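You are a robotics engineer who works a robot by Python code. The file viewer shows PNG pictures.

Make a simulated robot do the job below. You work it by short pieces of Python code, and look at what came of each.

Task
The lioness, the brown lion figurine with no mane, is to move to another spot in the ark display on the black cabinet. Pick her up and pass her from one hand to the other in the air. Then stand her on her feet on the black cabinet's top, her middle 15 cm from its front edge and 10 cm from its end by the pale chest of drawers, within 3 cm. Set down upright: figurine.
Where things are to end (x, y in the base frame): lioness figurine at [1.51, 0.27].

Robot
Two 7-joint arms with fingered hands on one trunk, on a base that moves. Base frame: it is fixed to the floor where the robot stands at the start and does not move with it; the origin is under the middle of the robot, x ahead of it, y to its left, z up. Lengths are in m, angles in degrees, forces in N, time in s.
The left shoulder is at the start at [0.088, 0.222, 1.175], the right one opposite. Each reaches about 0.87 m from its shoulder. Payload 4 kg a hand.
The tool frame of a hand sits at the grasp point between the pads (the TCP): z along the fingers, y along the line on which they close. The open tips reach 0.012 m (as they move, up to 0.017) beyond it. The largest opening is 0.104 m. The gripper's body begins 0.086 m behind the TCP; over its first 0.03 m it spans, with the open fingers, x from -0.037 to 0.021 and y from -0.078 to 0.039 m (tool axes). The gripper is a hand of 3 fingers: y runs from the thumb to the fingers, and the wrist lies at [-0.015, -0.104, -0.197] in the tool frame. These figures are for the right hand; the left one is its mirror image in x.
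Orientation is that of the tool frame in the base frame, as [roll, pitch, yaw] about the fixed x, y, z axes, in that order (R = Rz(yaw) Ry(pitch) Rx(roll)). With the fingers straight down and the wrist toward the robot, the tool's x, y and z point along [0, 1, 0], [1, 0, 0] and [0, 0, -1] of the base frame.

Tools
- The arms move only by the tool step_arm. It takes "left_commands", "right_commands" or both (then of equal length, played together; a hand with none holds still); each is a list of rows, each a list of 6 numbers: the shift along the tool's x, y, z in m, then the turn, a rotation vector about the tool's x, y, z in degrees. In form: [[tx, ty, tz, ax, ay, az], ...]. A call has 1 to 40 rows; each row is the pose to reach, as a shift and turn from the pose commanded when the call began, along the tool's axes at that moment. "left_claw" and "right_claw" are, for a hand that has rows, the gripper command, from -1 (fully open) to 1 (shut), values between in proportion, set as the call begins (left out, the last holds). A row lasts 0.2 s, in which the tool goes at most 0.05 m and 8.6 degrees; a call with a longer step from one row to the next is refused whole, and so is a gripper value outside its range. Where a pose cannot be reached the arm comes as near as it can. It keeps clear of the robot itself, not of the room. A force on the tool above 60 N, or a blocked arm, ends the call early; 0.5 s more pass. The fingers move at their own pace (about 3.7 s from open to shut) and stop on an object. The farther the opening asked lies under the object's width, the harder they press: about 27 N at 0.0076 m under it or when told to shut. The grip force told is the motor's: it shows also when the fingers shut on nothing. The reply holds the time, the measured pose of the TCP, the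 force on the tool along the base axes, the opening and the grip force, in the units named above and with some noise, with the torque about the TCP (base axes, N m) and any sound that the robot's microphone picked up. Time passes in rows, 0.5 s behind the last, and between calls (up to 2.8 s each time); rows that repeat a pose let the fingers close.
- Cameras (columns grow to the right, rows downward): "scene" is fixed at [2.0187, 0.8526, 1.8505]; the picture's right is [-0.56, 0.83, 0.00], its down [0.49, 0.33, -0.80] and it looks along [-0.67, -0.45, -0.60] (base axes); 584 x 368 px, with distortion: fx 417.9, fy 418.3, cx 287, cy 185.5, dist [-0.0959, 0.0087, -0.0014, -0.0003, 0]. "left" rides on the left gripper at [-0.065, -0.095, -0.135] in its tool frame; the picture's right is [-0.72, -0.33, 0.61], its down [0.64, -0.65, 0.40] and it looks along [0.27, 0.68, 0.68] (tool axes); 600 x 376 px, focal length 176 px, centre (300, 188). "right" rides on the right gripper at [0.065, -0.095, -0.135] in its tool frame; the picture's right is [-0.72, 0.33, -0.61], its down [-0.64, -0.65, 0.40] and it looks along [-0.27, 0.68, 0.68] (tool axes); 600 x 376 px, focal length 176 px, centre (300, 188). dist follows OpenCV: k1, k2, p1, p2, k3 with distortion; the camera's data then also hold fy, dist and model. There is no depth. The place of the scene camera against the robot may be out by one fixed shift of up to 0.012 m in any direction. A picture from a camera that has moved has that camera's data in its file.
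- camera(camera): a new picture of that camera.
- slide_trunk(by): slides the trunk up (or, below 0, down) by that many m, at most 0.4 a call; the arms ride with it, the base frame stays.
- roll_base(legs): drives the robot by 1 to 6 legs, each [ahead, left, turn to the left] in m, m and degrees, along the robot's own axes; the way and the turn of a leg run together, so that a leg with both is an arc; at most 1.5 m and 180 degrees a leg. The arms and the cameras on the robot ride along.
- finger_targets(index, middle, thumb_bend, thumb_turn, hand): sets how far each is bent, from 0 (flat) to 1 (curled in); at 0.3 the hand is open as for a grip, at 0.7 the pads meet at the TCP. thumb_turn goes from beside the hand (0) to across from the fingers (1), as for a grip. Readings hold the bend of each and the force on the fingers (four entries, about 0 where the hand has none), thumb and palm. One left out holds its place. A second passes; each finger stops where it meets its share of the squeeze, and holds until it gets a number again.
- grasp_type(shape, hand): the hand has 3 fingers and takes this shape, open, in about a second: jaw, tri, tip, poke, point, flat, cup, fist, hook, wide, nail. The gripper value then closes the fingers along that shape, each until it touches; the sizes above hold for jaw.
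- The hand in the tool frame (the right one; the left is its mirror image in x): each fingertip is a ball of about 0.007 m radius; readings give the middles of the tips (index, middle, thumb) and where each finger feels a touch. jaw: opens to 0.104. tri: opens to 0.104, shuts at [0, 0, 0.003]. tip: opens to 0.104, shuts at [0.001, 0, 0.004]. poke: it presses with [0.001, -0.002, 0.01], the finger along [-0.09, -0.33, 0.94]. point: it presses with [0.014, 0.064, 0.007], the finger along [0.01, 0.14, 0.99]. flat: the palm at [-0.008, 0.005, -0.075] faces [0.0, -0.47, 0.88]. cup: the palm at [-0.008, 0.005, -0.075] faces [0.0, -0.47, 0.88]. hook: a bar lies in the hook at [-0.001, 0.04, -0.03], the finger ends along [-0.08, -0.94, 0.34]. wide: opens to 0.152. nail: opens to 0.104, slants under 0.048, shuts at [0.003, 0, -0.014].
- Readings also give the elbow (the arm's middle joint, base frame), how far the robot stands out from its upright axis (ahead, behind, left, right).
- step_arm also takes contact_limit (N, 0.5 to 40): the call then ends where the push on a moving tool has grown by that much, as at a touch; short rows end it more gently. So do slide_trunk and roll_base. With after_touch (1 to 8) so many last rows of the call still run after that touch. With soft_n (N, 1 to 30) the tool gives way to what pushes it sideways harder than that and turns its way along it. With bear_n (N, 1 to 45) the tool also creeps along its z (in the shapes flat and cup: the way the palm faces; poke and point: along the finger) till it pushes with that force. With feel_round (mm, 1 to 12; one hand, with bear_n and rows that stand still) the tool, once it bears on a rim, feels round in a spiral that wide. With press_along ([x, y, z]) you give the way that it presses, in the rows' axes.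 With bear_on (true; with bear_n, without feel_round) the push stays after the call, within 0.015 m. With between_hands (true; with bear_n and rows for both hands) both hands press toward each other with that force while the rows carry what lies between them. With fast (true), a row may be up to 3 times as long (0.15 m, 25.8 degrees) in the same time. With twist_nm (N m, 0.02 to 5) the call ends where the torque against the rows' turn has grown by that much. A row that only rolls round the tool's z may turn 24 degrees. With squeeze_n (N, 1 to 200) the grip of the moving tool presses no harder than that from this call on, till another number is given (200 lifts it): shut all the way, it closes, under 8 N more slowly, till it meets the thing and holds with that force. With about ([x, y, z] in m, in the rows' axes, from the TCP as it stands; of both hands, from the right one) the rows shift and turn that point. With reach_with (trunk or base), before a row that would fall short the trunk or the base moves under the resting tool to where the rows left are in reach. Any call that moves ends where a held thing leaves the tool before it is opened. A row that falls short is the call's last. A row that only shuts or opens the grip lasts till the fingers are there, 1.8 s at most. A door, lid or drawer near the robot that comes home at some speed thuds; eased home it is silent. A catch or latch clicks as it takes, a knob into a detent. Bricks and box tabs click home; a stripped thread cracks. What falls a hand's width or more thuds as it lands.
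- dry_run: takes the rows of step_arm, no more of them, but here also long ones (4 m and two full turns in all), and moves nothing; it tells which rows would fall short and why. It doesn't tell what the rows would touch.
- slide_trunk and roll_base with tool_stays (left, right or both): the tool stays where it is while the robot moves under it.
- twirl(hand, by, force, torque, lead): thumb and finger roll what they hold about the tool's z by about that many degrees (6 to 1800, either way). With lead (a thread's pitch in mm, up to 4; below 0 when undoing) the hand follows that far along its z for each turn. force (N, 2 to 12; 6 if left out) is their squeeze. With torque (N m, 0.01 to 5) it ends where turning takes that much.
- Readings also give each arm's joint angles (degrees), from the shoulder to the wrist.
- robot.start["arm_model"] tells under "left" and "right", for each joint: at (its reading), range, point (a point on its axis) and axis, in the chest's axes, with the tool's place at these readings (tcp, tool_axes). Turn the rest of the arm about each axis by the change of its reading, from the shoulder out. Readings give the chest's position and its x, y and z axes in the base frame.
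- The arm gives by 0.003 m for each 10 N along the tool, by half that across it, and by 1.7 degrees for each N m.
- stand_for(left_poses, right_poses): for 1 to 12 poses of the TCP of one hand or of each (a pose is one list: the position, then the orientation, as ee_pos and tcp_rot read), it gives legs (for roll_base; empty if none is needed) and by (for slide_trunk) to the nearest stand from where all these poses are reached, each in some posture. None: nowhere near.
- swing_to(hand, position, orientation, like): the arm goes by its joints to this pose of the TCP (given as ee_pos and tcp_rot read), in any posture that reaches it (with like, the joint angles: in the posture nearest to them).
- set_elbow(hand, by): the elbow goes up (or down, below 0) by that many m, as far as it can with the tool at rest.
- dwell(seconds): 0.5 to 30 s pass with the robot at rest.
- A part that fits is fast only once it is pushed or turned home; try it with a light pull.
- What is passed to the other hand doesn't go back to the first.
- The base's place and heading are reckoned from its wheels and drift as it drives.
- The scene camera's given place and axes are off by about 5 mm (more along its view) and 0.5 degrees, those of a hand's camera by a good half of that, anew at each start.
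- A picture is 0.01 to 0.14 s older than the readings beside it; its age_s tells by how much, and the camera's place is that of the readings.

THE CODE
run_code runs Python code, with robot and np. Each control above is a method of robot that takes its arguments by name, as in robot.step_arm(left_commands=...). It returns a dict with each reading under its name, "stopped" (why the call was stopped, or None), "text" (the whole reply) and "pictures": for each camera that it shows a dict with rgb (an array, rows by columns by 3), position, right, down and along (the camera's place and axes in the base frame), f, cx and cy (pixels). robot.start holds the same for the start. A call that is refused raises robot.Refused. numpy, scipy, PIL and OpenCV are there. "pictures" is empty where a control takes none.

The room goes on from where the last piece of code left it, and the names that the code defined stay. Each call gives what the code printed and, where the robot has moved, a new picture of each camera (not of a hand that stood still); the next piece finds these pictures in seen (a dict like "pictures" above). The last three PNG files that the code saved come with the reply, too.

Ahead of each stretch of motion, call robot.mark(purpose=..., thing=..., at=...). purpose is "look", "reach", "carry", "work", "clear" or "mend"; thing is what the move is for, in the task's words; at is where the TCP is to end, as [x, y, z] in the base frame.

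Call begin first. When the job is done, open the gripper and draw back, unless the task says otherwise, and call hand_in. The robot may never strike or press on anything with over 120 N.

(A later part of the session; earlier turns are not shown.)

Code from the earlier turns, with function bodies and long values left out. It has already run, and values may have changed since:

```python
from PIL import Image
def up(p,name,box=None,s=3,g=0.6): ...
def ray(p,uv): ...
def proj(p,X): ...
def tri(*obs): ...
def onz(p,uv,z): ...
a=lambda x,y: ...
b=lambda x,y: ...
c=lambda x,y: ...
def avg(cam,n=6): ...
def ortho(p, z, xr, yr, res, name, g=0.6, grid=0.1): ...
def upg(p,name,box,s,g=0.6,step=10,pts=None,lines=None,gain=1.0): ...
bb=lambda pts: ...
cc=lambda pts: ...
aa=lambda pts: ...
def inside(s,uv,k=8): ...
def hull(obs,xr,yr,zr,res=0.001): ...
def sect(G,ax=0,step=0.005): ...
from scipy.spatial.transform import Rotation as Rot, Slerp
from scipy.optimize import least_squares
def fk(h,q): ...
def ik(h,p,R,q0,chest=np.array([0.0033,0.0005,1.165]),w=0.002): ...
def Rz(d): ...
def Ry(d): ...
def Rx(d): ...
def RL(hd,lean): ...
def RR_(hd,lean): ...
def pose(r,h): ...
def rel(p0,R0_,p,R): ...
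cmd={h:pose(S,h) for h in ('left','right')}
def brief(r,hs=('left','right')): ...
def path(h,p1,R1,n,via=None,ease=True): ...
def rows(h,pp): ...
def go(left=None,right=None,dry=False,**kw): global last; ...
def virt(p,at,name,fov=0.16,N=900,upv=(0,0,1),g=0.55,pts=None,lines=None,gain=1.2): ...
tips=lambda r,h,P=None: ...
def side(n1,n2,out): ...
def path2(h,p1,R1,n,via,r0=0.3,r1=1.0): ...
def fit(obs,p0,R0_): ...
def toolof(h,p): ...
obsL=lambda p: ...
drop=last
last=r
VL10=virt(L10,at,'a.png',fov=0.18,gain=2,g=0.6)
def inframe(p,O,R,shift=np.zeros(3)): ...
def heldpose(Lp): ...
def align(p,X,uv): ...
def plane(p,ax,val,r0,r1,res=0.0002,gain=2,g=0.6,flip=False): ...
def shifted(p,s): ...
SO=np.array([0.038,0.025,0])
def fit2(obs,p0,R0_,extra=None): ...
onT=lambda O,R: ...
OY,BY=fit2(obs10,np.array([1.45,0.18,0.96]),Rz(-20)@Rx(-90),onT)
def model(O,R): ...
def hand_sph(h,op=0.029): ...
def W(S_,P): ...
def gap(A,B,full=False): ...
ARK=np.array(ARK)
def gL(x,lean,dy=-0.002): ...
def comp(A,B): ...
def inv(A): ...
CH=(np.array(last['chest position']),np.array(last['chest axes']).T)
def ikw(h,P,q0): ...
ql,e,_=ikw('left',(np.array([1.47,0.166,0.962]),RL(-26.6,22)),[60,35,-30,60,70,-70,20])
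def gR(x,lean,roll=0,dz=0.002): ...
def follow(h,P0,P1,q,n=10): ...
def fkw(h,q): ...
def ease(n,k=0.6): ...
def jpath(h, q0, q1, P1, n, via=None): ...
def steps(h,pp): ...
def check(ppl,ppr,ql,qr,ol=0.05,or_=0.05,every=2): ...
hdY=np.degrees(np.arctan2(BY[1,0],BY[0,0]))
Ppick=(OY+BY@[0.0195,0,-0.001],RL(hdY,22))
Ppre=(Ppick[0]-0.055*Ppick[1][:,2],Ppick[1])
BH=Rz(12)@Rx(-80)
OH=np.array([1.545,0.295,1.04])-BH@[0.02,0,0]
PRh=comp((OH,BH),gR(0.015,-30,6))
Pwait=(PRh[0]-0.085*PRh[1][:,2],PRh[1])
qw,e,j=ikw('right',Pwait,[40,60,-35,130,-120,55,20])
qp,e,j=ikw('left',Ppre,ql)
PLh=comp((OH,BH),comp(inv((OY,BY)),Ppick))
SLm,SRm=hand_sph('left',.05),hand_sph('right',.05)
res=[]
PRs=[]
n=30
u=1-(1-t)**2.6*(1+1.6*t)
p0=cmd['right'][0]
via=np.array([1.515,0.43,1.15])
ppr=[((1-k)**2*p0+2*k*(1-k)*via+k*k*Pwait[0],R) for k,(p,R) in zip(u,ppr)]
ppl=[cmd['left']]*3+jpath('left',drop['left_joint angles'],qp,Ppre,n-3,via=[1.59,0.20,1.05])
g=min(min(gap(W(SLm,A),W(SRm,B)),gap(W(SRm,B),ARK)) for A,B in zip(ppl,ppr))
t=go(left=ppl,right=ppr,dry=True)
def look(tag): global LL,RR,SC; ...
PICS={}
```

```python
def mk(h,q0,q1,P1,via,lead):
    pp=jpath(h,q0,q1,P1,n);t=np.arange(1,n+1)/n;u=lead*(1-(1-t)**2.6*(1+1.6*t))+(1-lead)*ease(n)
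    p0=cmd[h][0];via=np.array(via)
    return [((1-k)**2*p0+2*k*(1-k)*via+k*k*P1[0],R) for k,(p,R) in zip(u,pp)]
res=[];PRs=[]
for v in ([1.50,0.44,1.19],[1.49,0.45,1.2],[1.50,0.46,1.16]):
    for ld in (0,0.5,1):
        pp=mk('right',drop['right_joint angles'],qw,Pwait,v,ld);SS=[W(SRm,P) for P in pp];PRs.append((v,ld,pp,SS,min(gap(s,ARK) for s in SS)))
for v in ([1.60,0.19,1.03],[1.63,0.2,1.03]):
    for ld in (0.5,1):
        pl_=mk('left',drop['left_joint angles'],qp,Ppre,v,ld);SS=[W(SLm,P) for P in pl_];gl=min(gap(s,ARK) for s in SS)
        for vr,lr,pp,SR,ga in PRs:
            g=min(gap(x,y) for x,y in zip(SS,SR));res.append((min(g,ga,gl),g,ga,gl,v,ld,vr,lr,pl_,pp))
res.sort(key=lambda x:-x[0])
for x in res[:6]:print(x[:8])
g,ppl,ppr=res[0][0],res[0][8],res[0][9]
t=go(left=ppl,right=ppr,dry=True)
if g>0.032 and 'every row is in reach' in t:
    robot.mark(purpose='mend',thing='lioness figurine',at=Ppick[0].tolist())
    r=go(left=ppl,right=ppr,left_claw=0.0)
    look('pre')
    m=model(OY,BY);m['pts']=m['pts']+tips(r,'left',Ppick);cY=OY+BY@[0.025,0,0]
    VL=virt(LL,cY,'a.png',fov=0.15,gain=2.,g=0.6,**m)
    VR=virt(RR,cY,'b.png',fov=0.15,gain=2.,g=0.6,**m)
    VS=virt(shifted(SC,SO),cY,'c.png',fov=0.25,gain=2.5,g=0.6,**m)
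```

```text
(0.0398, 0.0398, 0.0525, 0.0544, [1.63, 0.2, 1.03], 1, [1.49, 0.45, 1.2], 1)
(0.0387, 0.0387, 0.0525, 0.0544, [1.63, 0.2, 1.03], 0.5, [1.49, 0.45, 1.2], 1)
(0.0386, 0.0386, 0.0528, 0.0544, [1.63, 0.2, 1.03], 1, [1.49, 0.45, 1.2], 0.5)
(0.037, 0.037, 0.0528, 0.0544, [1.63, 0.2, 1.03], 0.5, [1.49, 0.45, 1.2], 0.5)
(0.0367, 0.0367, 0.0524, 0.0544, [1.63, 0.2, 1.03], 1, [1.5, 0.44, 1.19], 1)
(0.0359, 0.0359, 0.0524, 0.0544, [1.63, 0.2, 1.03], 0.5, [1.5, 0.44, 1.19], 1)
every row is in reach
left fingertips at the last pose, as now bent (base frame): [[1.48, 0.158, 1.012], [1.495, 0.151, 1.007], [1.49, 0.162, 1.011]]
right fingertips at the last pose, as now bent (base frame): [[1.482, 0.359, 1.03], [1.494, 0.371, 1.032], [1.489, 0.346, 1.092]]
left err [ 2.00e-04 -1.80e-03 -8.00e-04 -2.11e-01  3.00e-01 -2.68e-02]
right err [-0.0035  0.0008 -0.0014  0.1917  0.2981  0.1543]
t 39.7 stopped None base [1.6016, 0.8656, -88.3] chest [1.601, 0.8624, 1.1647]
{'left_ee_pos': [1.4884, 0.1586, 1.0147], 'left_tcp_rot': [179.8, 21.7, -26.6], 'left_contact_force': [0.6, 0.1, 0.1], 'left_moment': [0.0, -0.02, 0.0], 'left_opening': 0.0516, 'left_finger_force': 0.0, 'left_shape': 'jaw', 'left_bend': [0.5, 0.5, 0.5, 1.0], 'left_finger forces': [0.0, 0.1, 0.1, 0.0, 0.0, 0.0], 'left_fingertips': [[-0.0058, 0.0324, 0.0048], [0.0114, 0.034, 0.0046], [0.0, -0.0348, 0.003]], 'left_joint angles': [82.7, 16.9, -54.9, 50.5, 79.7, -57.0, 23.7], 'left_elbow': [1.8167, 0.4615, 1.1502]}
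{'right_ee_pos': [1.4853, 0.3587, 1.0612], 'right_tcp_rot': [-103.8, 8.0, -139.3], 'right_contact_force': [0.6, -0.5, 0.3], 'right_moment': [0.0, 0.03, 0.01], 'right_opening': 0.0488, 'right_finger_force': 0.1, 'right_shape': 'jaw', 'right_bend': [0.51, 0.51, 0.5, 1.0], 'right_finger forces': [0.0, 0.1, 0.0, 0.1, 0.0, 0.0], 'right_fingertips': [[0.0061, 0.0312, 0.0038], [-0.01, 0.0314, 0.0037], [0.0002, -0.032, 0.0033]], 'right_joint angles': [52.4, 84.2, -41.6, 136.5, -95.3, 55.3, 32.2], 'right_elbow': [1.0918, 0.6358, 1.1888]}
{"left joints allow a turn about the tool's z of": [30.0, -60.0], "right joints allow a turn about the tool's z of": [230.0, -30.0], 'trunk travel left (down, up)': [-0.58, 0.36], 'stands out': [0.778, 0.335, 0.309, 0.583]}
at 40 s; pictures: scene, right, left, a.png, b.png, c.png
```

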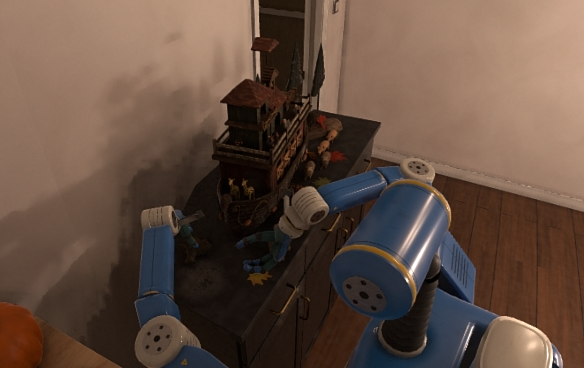

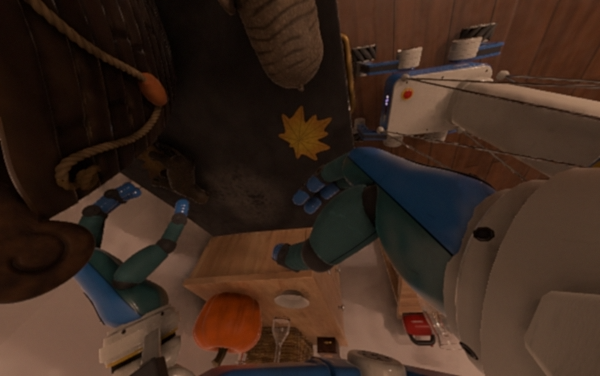

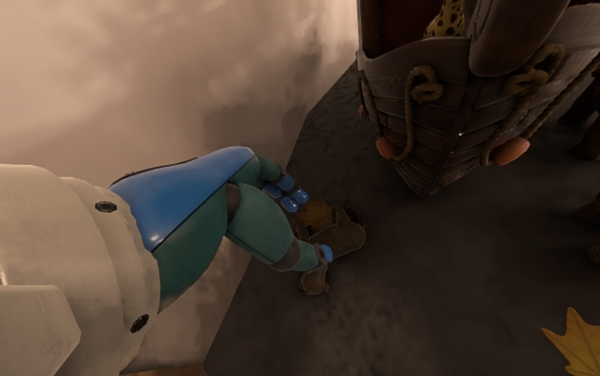

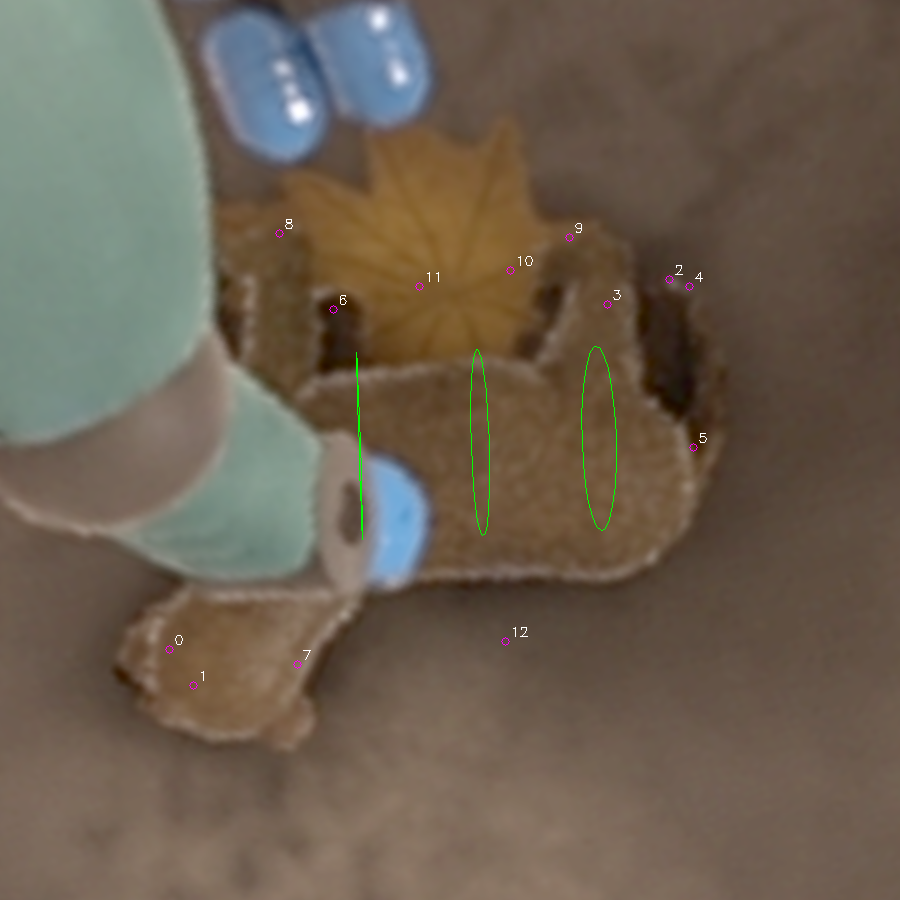

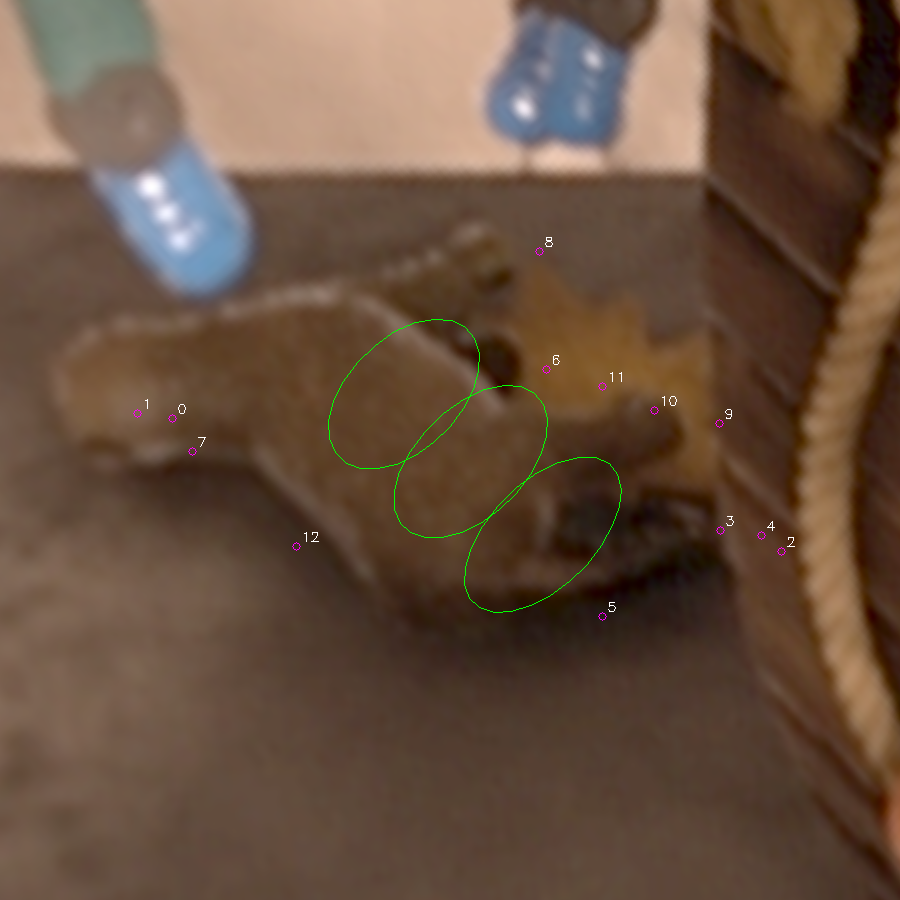

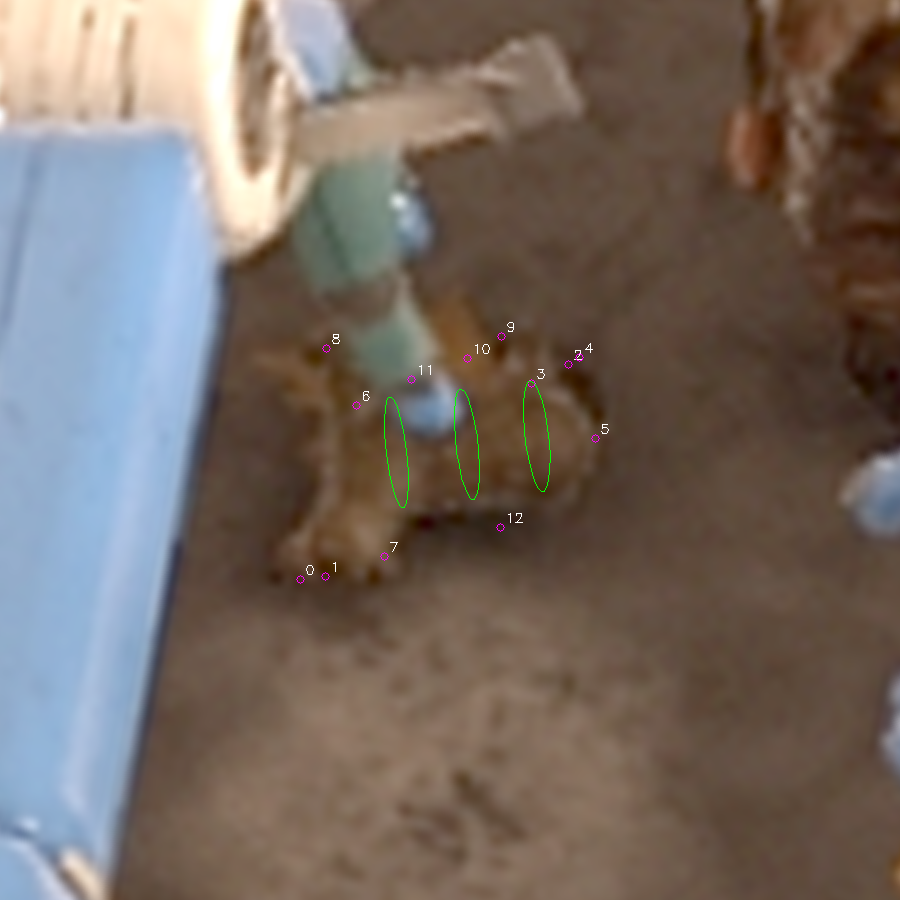

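```python
VLp,VRp,LLp,RRp=VL,VR,LL,RR
PLn=toolof('left',LL);print(np.round(rel(*cmd['left'],*PLn),4),np.round(rel(*cmd['right'],*toolof('right',RR)),4))
print('tips in VR',proj(VR,np.array(tips(last,'left',PLn))).round(),'in VL',proj(VL,np.array(tips(last,'left',PLn))).round())
T={}
T['fr']=tri((VL,(265,225)),(VR,(480,255)),(VL10,(283,330)))
T['ff']=tri((VL,(335,310)),(VR,(490,360)),(VL10,(315,408)))
T['hr']=tri((VL,(565,240)),(VR,(655,410)),(VL10,(485,285)))
T['earR']=tri((VL,(292,730)),(VR,(105,450)),(VL10,(522,510)))
T['nose']=tri((VL,(122,672)),(VL10,(358,580)))
T['tailroot']=tri((VL,(700,480)),(VR,(520,585)))
for k,v in T.items():print(k,v,(BY.T@(v[0]-OY)).round(4))
# torso cylinder from silhouette edges
ed=[(VL,(350,372)),(VL,(420,365)),(VL,(490,362)),(VL,(450,577)),(VL,(530,574)),(VL,(600,578)),(VR,(400,322)),(VR,(460,365)),(VR,(290,492)),(VR,(345,552)),(VL10,(420,322)),(VL10,(470,303)),(VL10,(540,455)),(VL10,(590,443))]
def fc(x):
    p=OY+BY@[0.02,x[0],x[1]];d=BY@[1,x[2],x[3]];e=[]
    for V,uv in ed:
        o,w=ray(V,uv);nn=np.cross(d,w);nn/=np.linalg.norm(nn);nb=BY.T@nn
        e.append(1000*(abs((o-p)@nn)-np.hypot(x[4]*nb[1],x[5]*nb[2])))
    return np.array(e)
s=least_squares(fc,[0,0.003,0,0,0.016,0.017]);print(s.x.round(4),s.fun.round(1));AXp=OY+BY@[0.02,s.x[0],s.x[1]];AXd=BY@[1,s.x[2],s.x[3]];print(AXp,AXd,np.degrees(np.arctan2(AXd[1],AXd[0])))
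Fh=Rz(hdY)
for nme,uv,z in (('hindR front at belly',(540,362),0.968),('hindR front mid',(565,295),0.966),('hindR toe',(540,245),0.964),('hindL front',(530,335),0.952),('hindL',(538,290),0.950),('frontL rear',(365,345),0.953),('frontL rear foot',(362,300),0.950),('frontR rear',(316,360),0.973),('frontR rear2',(310,260),0.972)):
    print(nme,(Fh.T@(onz(VL,uv,z)-AXp)).round(4))
Image.fromarray(np.hstack([plane(inframe(p,AXp*[1,1,0]+[0,0,0.945],Fh),2,0,(-0.06,0.07),(-0.085,0.12),gain=2.5) for p in (LL,RR)])).save('a.png')
```

```text
[ 0.0009  0.0006  0.0005 -0.1781  0.1193  0.0466] [-0.0034 -0.0004 -0.0029  0.1854 -0.0185  0.0735]
tips in VR [[595.  96.]
 [542.  85.]
 [208. 216.]] in VL [[375.  83.]
 [267. 108.]
 [346. 527.]]
fr (array([1.4867, 0.1226, 0.9715]), [array([-6.2, 30.6]), array([ 22. , -14.3]), array([ 0.8, -3.2])]) [ 0.0558 -0.0141 -0.0308]
ff (array([1.4813, 0.1286, 0.9517]), [array([-20.2,  17.8]), array([21.2, -4.6]), array([ 9.3, -3.8])]) [ 0.0472  0.0055 -0.0299]
hr (array([1.4425, 0.1485, 0.9704]), [array([-1.3, 20.2]), array([13.7, -9. ]), array([-2.3, -2.9])]) [ 0.0047 -0.0154 -0.0273]
earR (array([1.5197, 0.1955, 0.9639]), [array([-4.6,  9.6]), array([ 9.5, -3. ]), array([ 2. , -0.2])]) [0.0522 0.0017 0.048 ]
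nose (array([1.5375, 0.1699, 0.9514]), [array([2.5, 2.6]), array([-2.9, -1.2])]) [0.0789 0.014  0.0317]
tailroot (array([1.4452, 0.1935, 0.9669]), [array([-0.9,  8.1]), array([ 7.2, -4.8])]) [-0.0132 -0.0085  0.0137]
[-0.0055  0.0084  0.1312  0.0261  0.0183  0.0174] [ 1.6  1.4  0.5 -2.2 -1.2  0.7 -2.9 -2.8  1.4  2.8  1.3  1.  -2.   0.4]
[1.47283341 0.17419419 0.96517787] [ 0.91657035 -0.41513993 -0.0737819 ] -24.3670804981722
hindR front at belly [-0.0101 -0.0187  0.0028]
hindR front mid [-0.0158 -0.0324  0.0008]
hindR toe [-0.0126 -0.044  -0.0012]
hindL front [-0.0106 -0.0329 -0.0132]
hindL [-0.013  -0.0434 -0.0152]
frontL rear [ 0.019  -0.0321 -0.0122]
frontL rear foot [ 0.0193 -0.0433 -0.0152]
frontR rear [ 0.0262 -0.0185  0.0078]
frontR rear2 [ 0.0269 -0.0382  0.0068]
at 40 s; pictures: a.png
```

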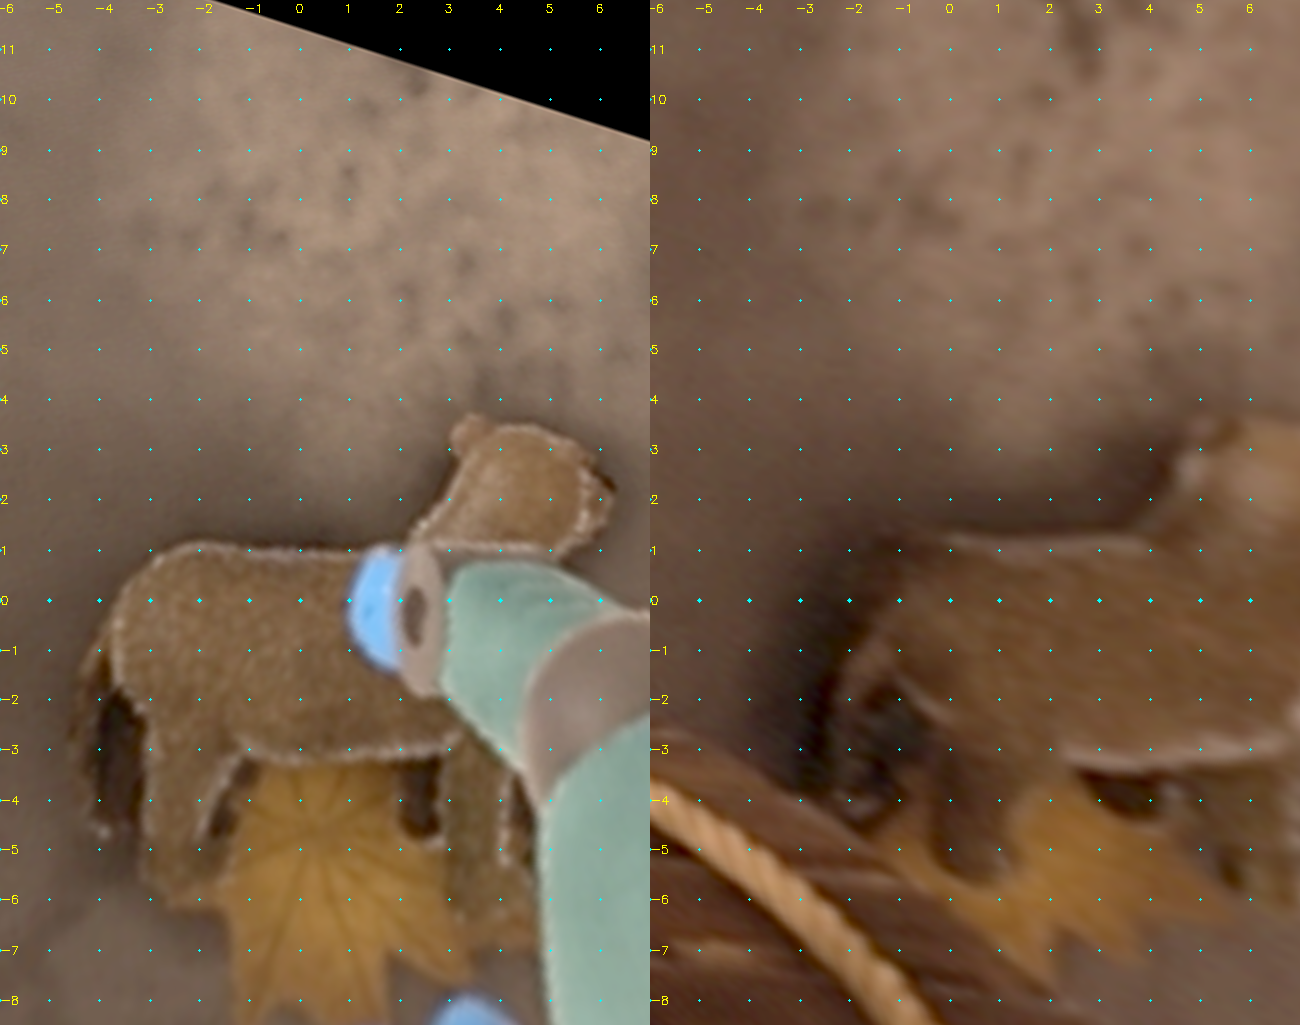

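```python
pk=AXp+Fh@[0.0025,-0.0018,0];pk[2]=0.9648
Ppick=(pk,RL(-26,22));print(pk)
robot.mark(purpose='mend',thing='lioness figurine',at=pk.tolist())
r=go(left=path('left',*Ppick,8,via=pk+Fh@[0.007,0,0.032]),left_claw=0.08,contact_limit=3.5)
look('around')
PLn=toolof('left',LL);print(np.round(rel(*Ppick,*PLn),4))
pts=tips(r,'left',PLn)
VL=virt(LL,cY,'a.png',fov=0.15,gain=2.,g=0.6,pts=pts)
VR=virt(RR,cY,'b.png',fov=0.15,gain=2.,g=0.6,pts=pts)
```

```text
[1.47426143 0.17146458 0.9648    ]
left err [ 0.0004 -0.0007 -0.0018 -0.2627  0.1998  0.0933]
t 42.4 stopped None base [1.6016, 0.8656, -88.3] chest [1.6012, 0.8629, 1.1648]
{'left_ee_pos': [1.4755, 0.1716, 0.9663], 'left_tcp_rot': [179.7, 21.8, -26.1], 'left_contact_force': [0.0, -1.0, 2.0], 'left_moment': [-0.08, -0.01, 0.04], 'left_opening': 0.0481, 'left_finger_force': 0.1, 'left_shape': 'jaw', 'left_bend': [0.52, 0.52, 0.52, 1.0], 'left_finger forces': [0.2, 2.6, 0.0, 0.0, 0.0, 0.0], 'left_fingertips': [[-0.0059, 0.0306, 0.0042], [0.011, 0.0318, 0.0033], [0.0001, -0.0312, 0.0032]], 'left_touch': [None, [0.0147, 0.029, 0.0121], None], 'left_joint angles': [78.3, 15.9, -57.1, 54.2, 75.1, -53.1, 27.9], 'left_elbow': [1.8178, 0.4661, 1.1224]}
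{"left joints allow a turn about the tool's z of": [40.0, -60.0], 'trunk travel left (down, up)': [-0.58, 0.36], 'stands out': [0.762, 0.335, 0.307, 0.583]}
[ 7.000e-04  2.000e-04 -1.800e-03 -2.146e-01  2.875e-01  1.486e-01]
at 42 s; pictures: scene, left, a.png, b.png
```

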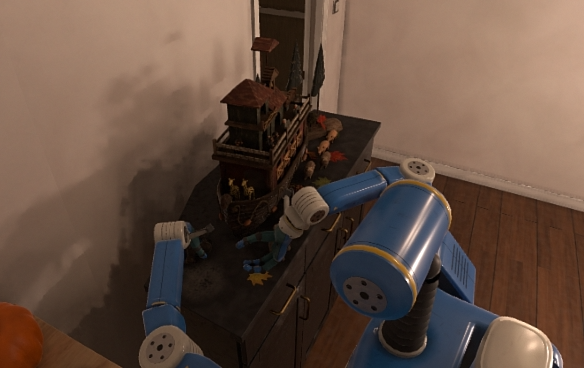

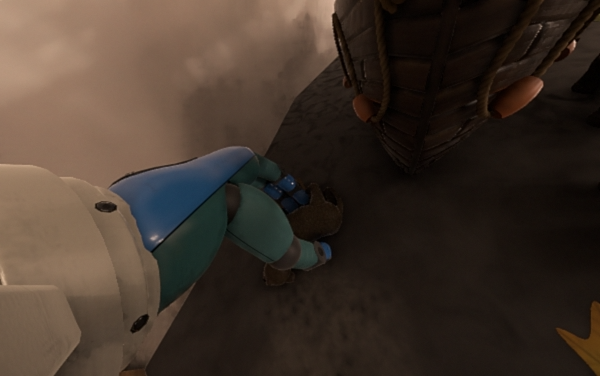

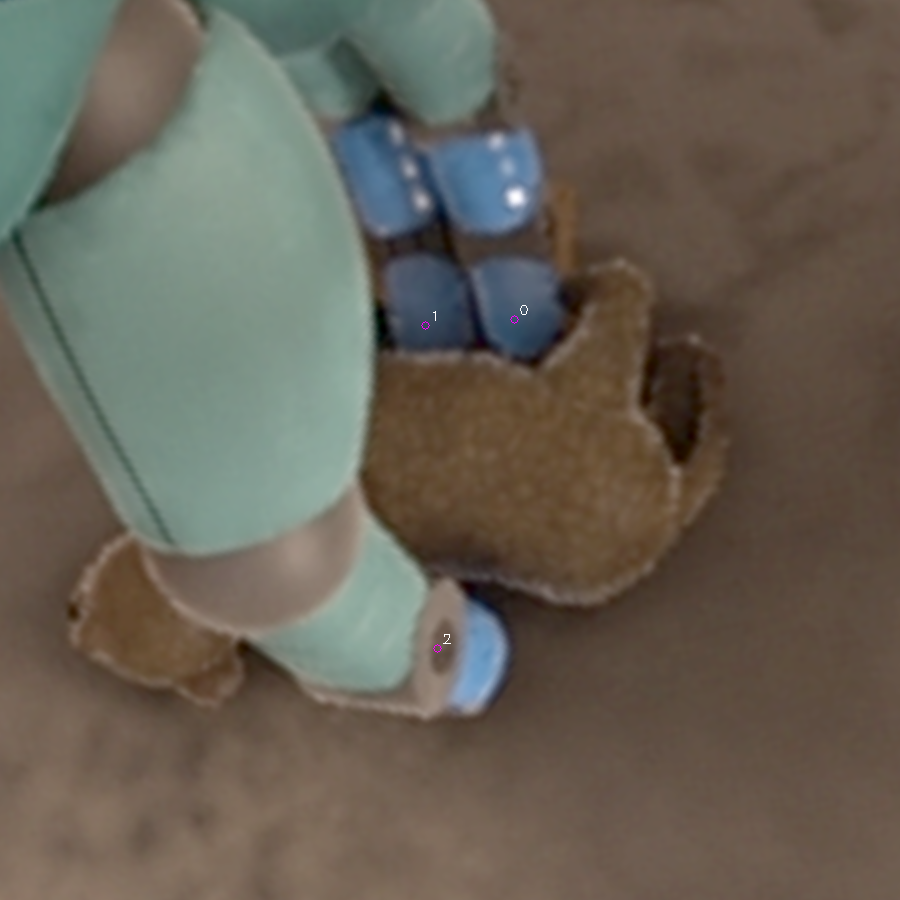

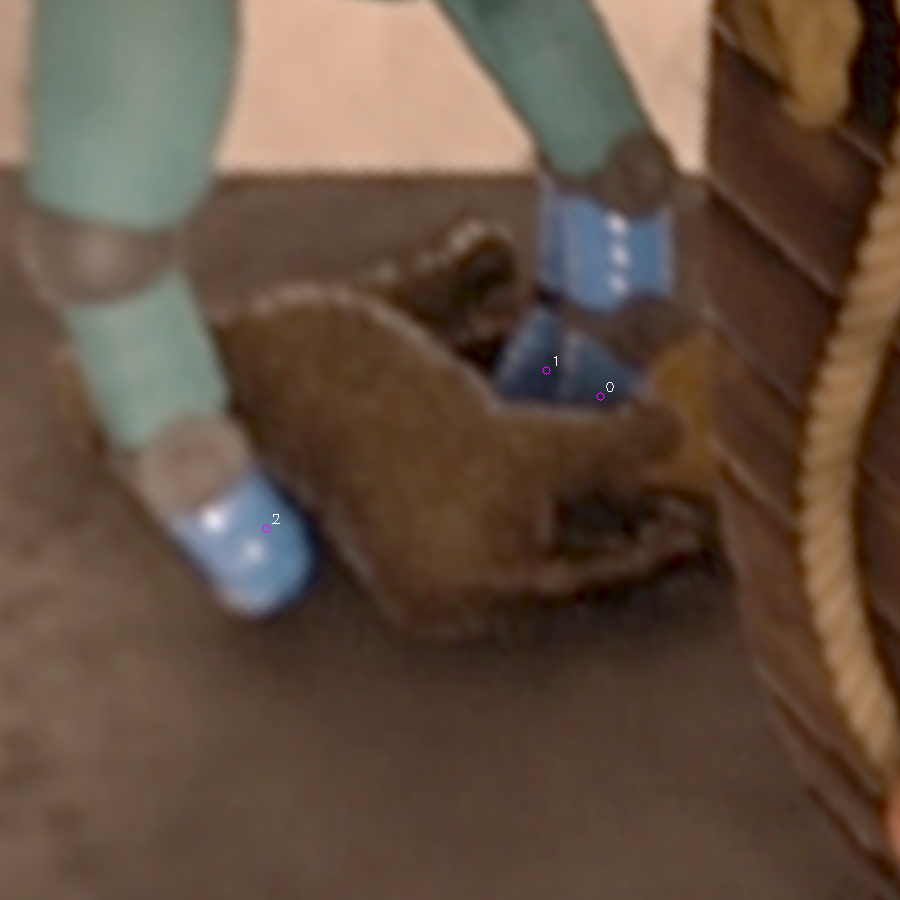

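```python
P=(pk+[0.0005,0,0.002],Ppick[1])
r=go(left=[P]*7,left_claw=1.0,squeeze_n=12)
look('gripped')
PLn=toolof('left',LL)
pts=tips(r,'left',PLn)
VL=virt(LL,cY,'a.png',fov=0.15,gain=2.,g=0.6,pts=pts)
VR=virt(RR,cY,'b.png',fov=0.15,gain=2.,g=0.6,pts=pts)
```

```text
left err [ 0.0021 -0.0014  0.0002  0.0746  0.2     0.1856]
t 44.3 stopped None base [1.6016, 0.8656, -88.3] chest [1.6009, 0.8623, 1.1647]
{'left_ee_pos': [1.4771, 0.1719, 0.9658], 'left_tcp_rot': [180.0, 21.8, -26.2], 'left_contact_force': [0.0, 0.2, -0.2], 'left_mean force': [0.23, -0.09, 0.2], 'left_moment': [-0.03, 0.04, -0.04], 'left_opening': 0.0255, 'left_finger_force': 8.6, 'left_shape': 'jaw', 'left_bend': [0.59, 0.62, 0.59, 1.0], 'left_finger forces': [4.6, 3.5, 0.1, 0.0, 7.3, 0.0], 'left_fingertips': [[-0.0069, 0.0212, 0.0039], [0.0112, 0.0174, 0.0037], [-0.0004, -0.0221, 0.0029]], 'left_touch': [[-0.0063, 0.0171, 0.0034], [0.0113, 0.0142, 0.0045], [-0.0011, -0.0185, 0.0019]], 'left_joint angles': [78.3, 16.1, -57.1, 54.5, 75.1, -53.4, 28.1], 'left_elbow': [1.8204, 0.4676, 1.1255]}
{"left joints allow a turn about the tool's z of": [40.0, -60.0], 'trunk travel left (down, up)': [-0.58, 0.36], 'stands out': [0.754, 0.335, 0.307, 0.583]}
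at 44 s; pictures: scene, left, a.png, b.png
```

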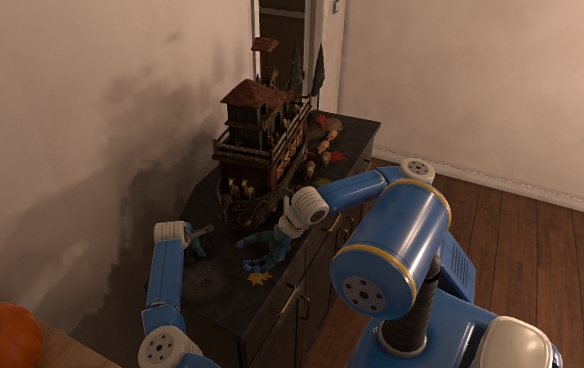

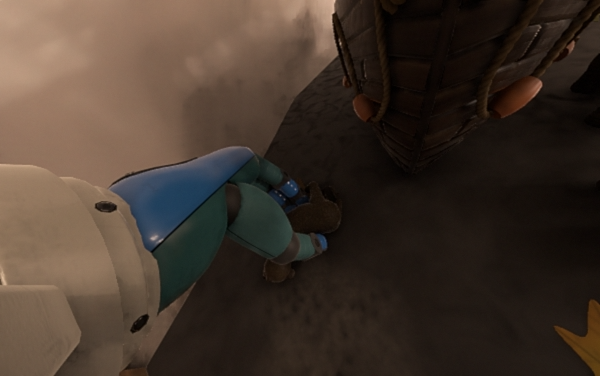

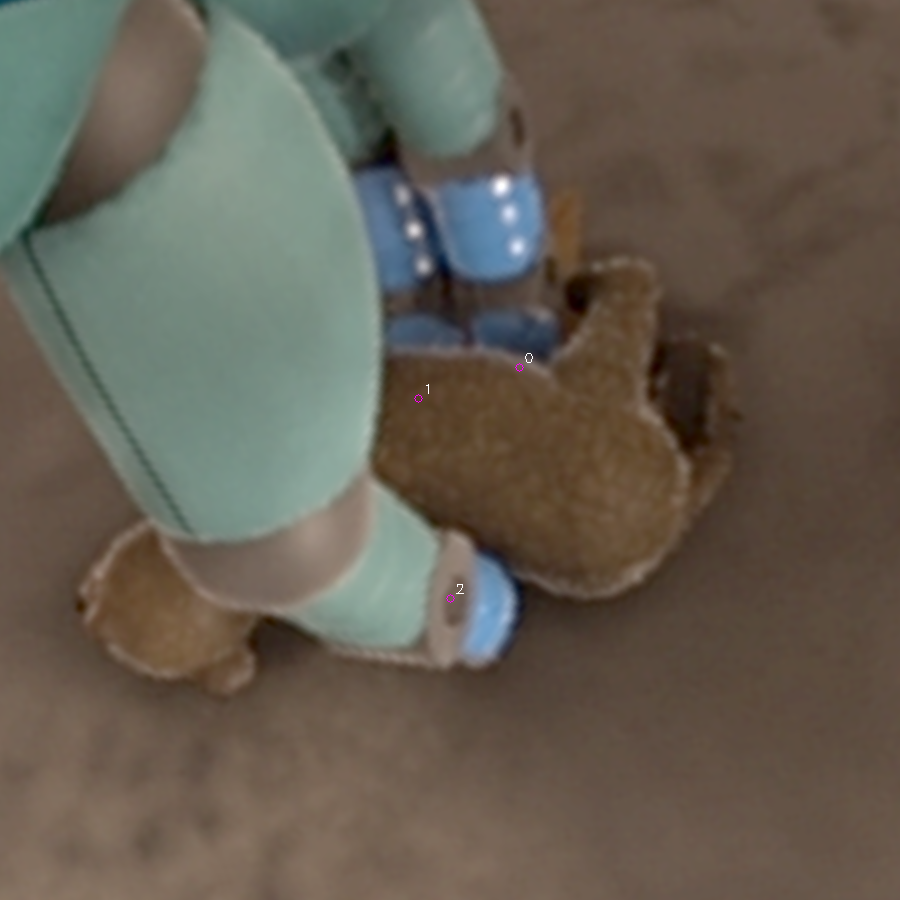

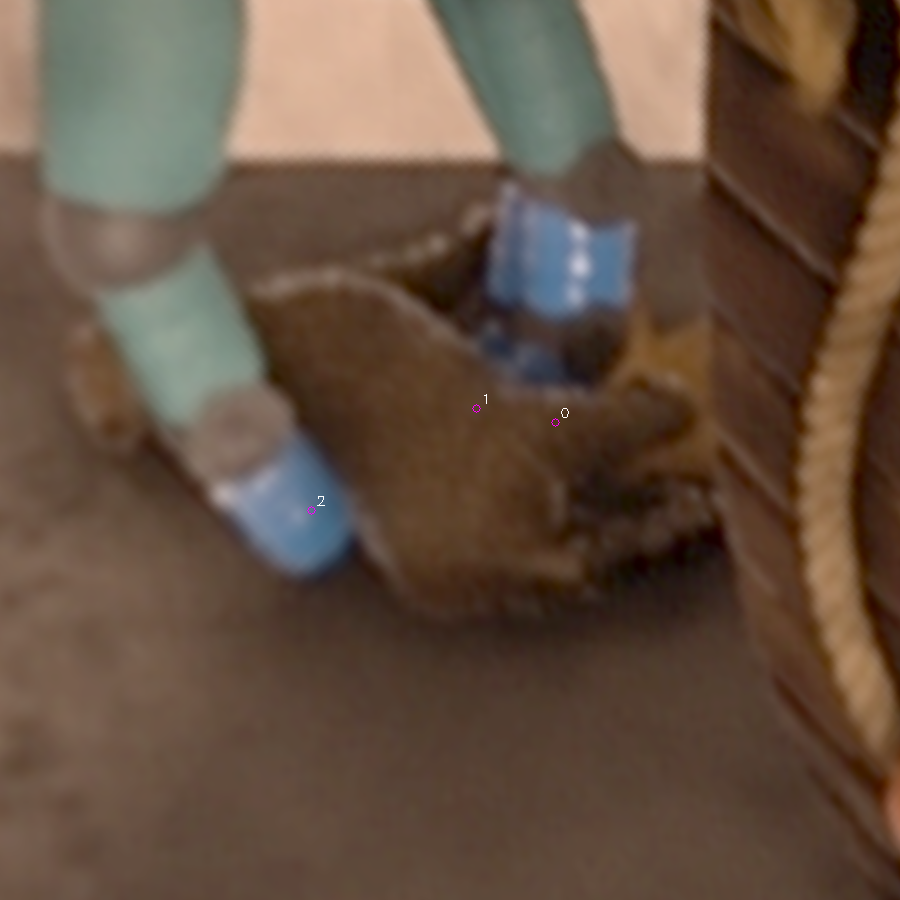

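```python
OY2=pk+Rz(-25)@[-0.0215,0,-0.0005];BY2=Rz(-25)@Rx(-90)
inL=comp(inv(cmd['left']),(OY2,BY2))
BH=Rz(12)@Rx(-80);OH=np.array([1.542,0.290,1.04])-BH@[0.02,0,0]
PLh=comp((OH,BH),inv(inL))
ppl=path2('left',*PLh,14,via=np.array([1.505,0.18,1.045]),r0=0.15)
S29=hand_sph('left');g=[(gap(W(S29,A),ARK),gap(W(S29,A),W(SRm,cmd['right']))) for A in ppl];print(g,steps('left',ppl))
t=go(left=ppl,dry=True)
if np.min(g)>0.03 and 'every row is in reach' in t:
    robot.mark(purpose='carry',thing='lioness figurine',at=PLh[0].tolist())
    r=go(left=ppl)
    look('held')
    PLn=toolof('left',LL);O,B=comp(PLn,inL);cH=O+B@[0.025,0,0];m=model(O,B)
    VL=virt(LL,cH,'a.png',fov=0.15,gain=2.,g=0.6,**m)
    VR=virt(RR,cH,'b.png',fov=0.15,gain=2.,g=0.6,**m)
    VS=virt(shifted(SC,SO),cH,'c.png',fov=0.3,gain=2.5,g=0.6,**m)
```

```text
[(0.0451, 0.0576), (0.0471, 0.0602), (0.0484, 0.0633), (0.0504, 0.0668), (0.0536, 0.0704), (0.0582, 0.0741), (0.0642, 0.0773), (0.0712, 0.0792), (0.0789, 0.0761), (0.0869, 0.0664), (0.0948, 0.0585), (0.1021, 0.053), (0.1082, 0.0499), (0.1126, 0.0487)] (np.float64(0.016), np.float64(4.2))
every row is in reach
left fingertips at the last pose, as now bent (base frame): [[1.542, 0.27, 1.037], [1.557, 0.277, 1.031], [1.54, 0.314, 1.043]]
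left err [ 0.003  -0.0014 -0.0006 -0.2927  0.0614  0.2083]
t 47.4 stopped None base [1.6016, 0.8656, -88.3] chest [1.6013, 0.8626, 1.165]
{'left_ee_pos': [1.5466, 0.2922, 1.0422], 'left_tcp_rot': [-169.6, 21.8, 14.8], 'left_contact_force': [-0.3, -0.1, -1.9], 'left_moment': [-0.01, -0.02, -0.02], 'left_opening': 0.0263, 'left_finger_force': 11.8, 'left_shape': 'jaw', 'left_bend': [0.6, 0.62, 0.59, 1.0], 'left_finger forces': [7.2, 4.2, 0.0, 0.1, 10.5, 0.1], 'left_fingertips': [[-0.0062, 0.0198, 0.0042], [0.0112, 0.0174, 0.0037], [0.0008, -0.022, 0.0032]], 'left_touch': [[-0.0047, 0.0164, 0.0031], [0.0102, 0.0128, 0.0023], [-0.0002, -0.0169, 0.0008]], 'left_joint angles': [79.7, 35.6, -57.9, 101.1, 60.4, -83.4, 96.6], 'left_elbow': [1.9208, 0.4785, 1.1623]}
{"left joints allow a turn about the tool's z of": [180.0, -120.0], 'trunk travel left (down, up)': [-0.58, 0.36], 'stands out': [0.631, 0.335, 0.368, 0.583]}
at 47 s; pictures: scene, left, a.png, b.png, c.png
```

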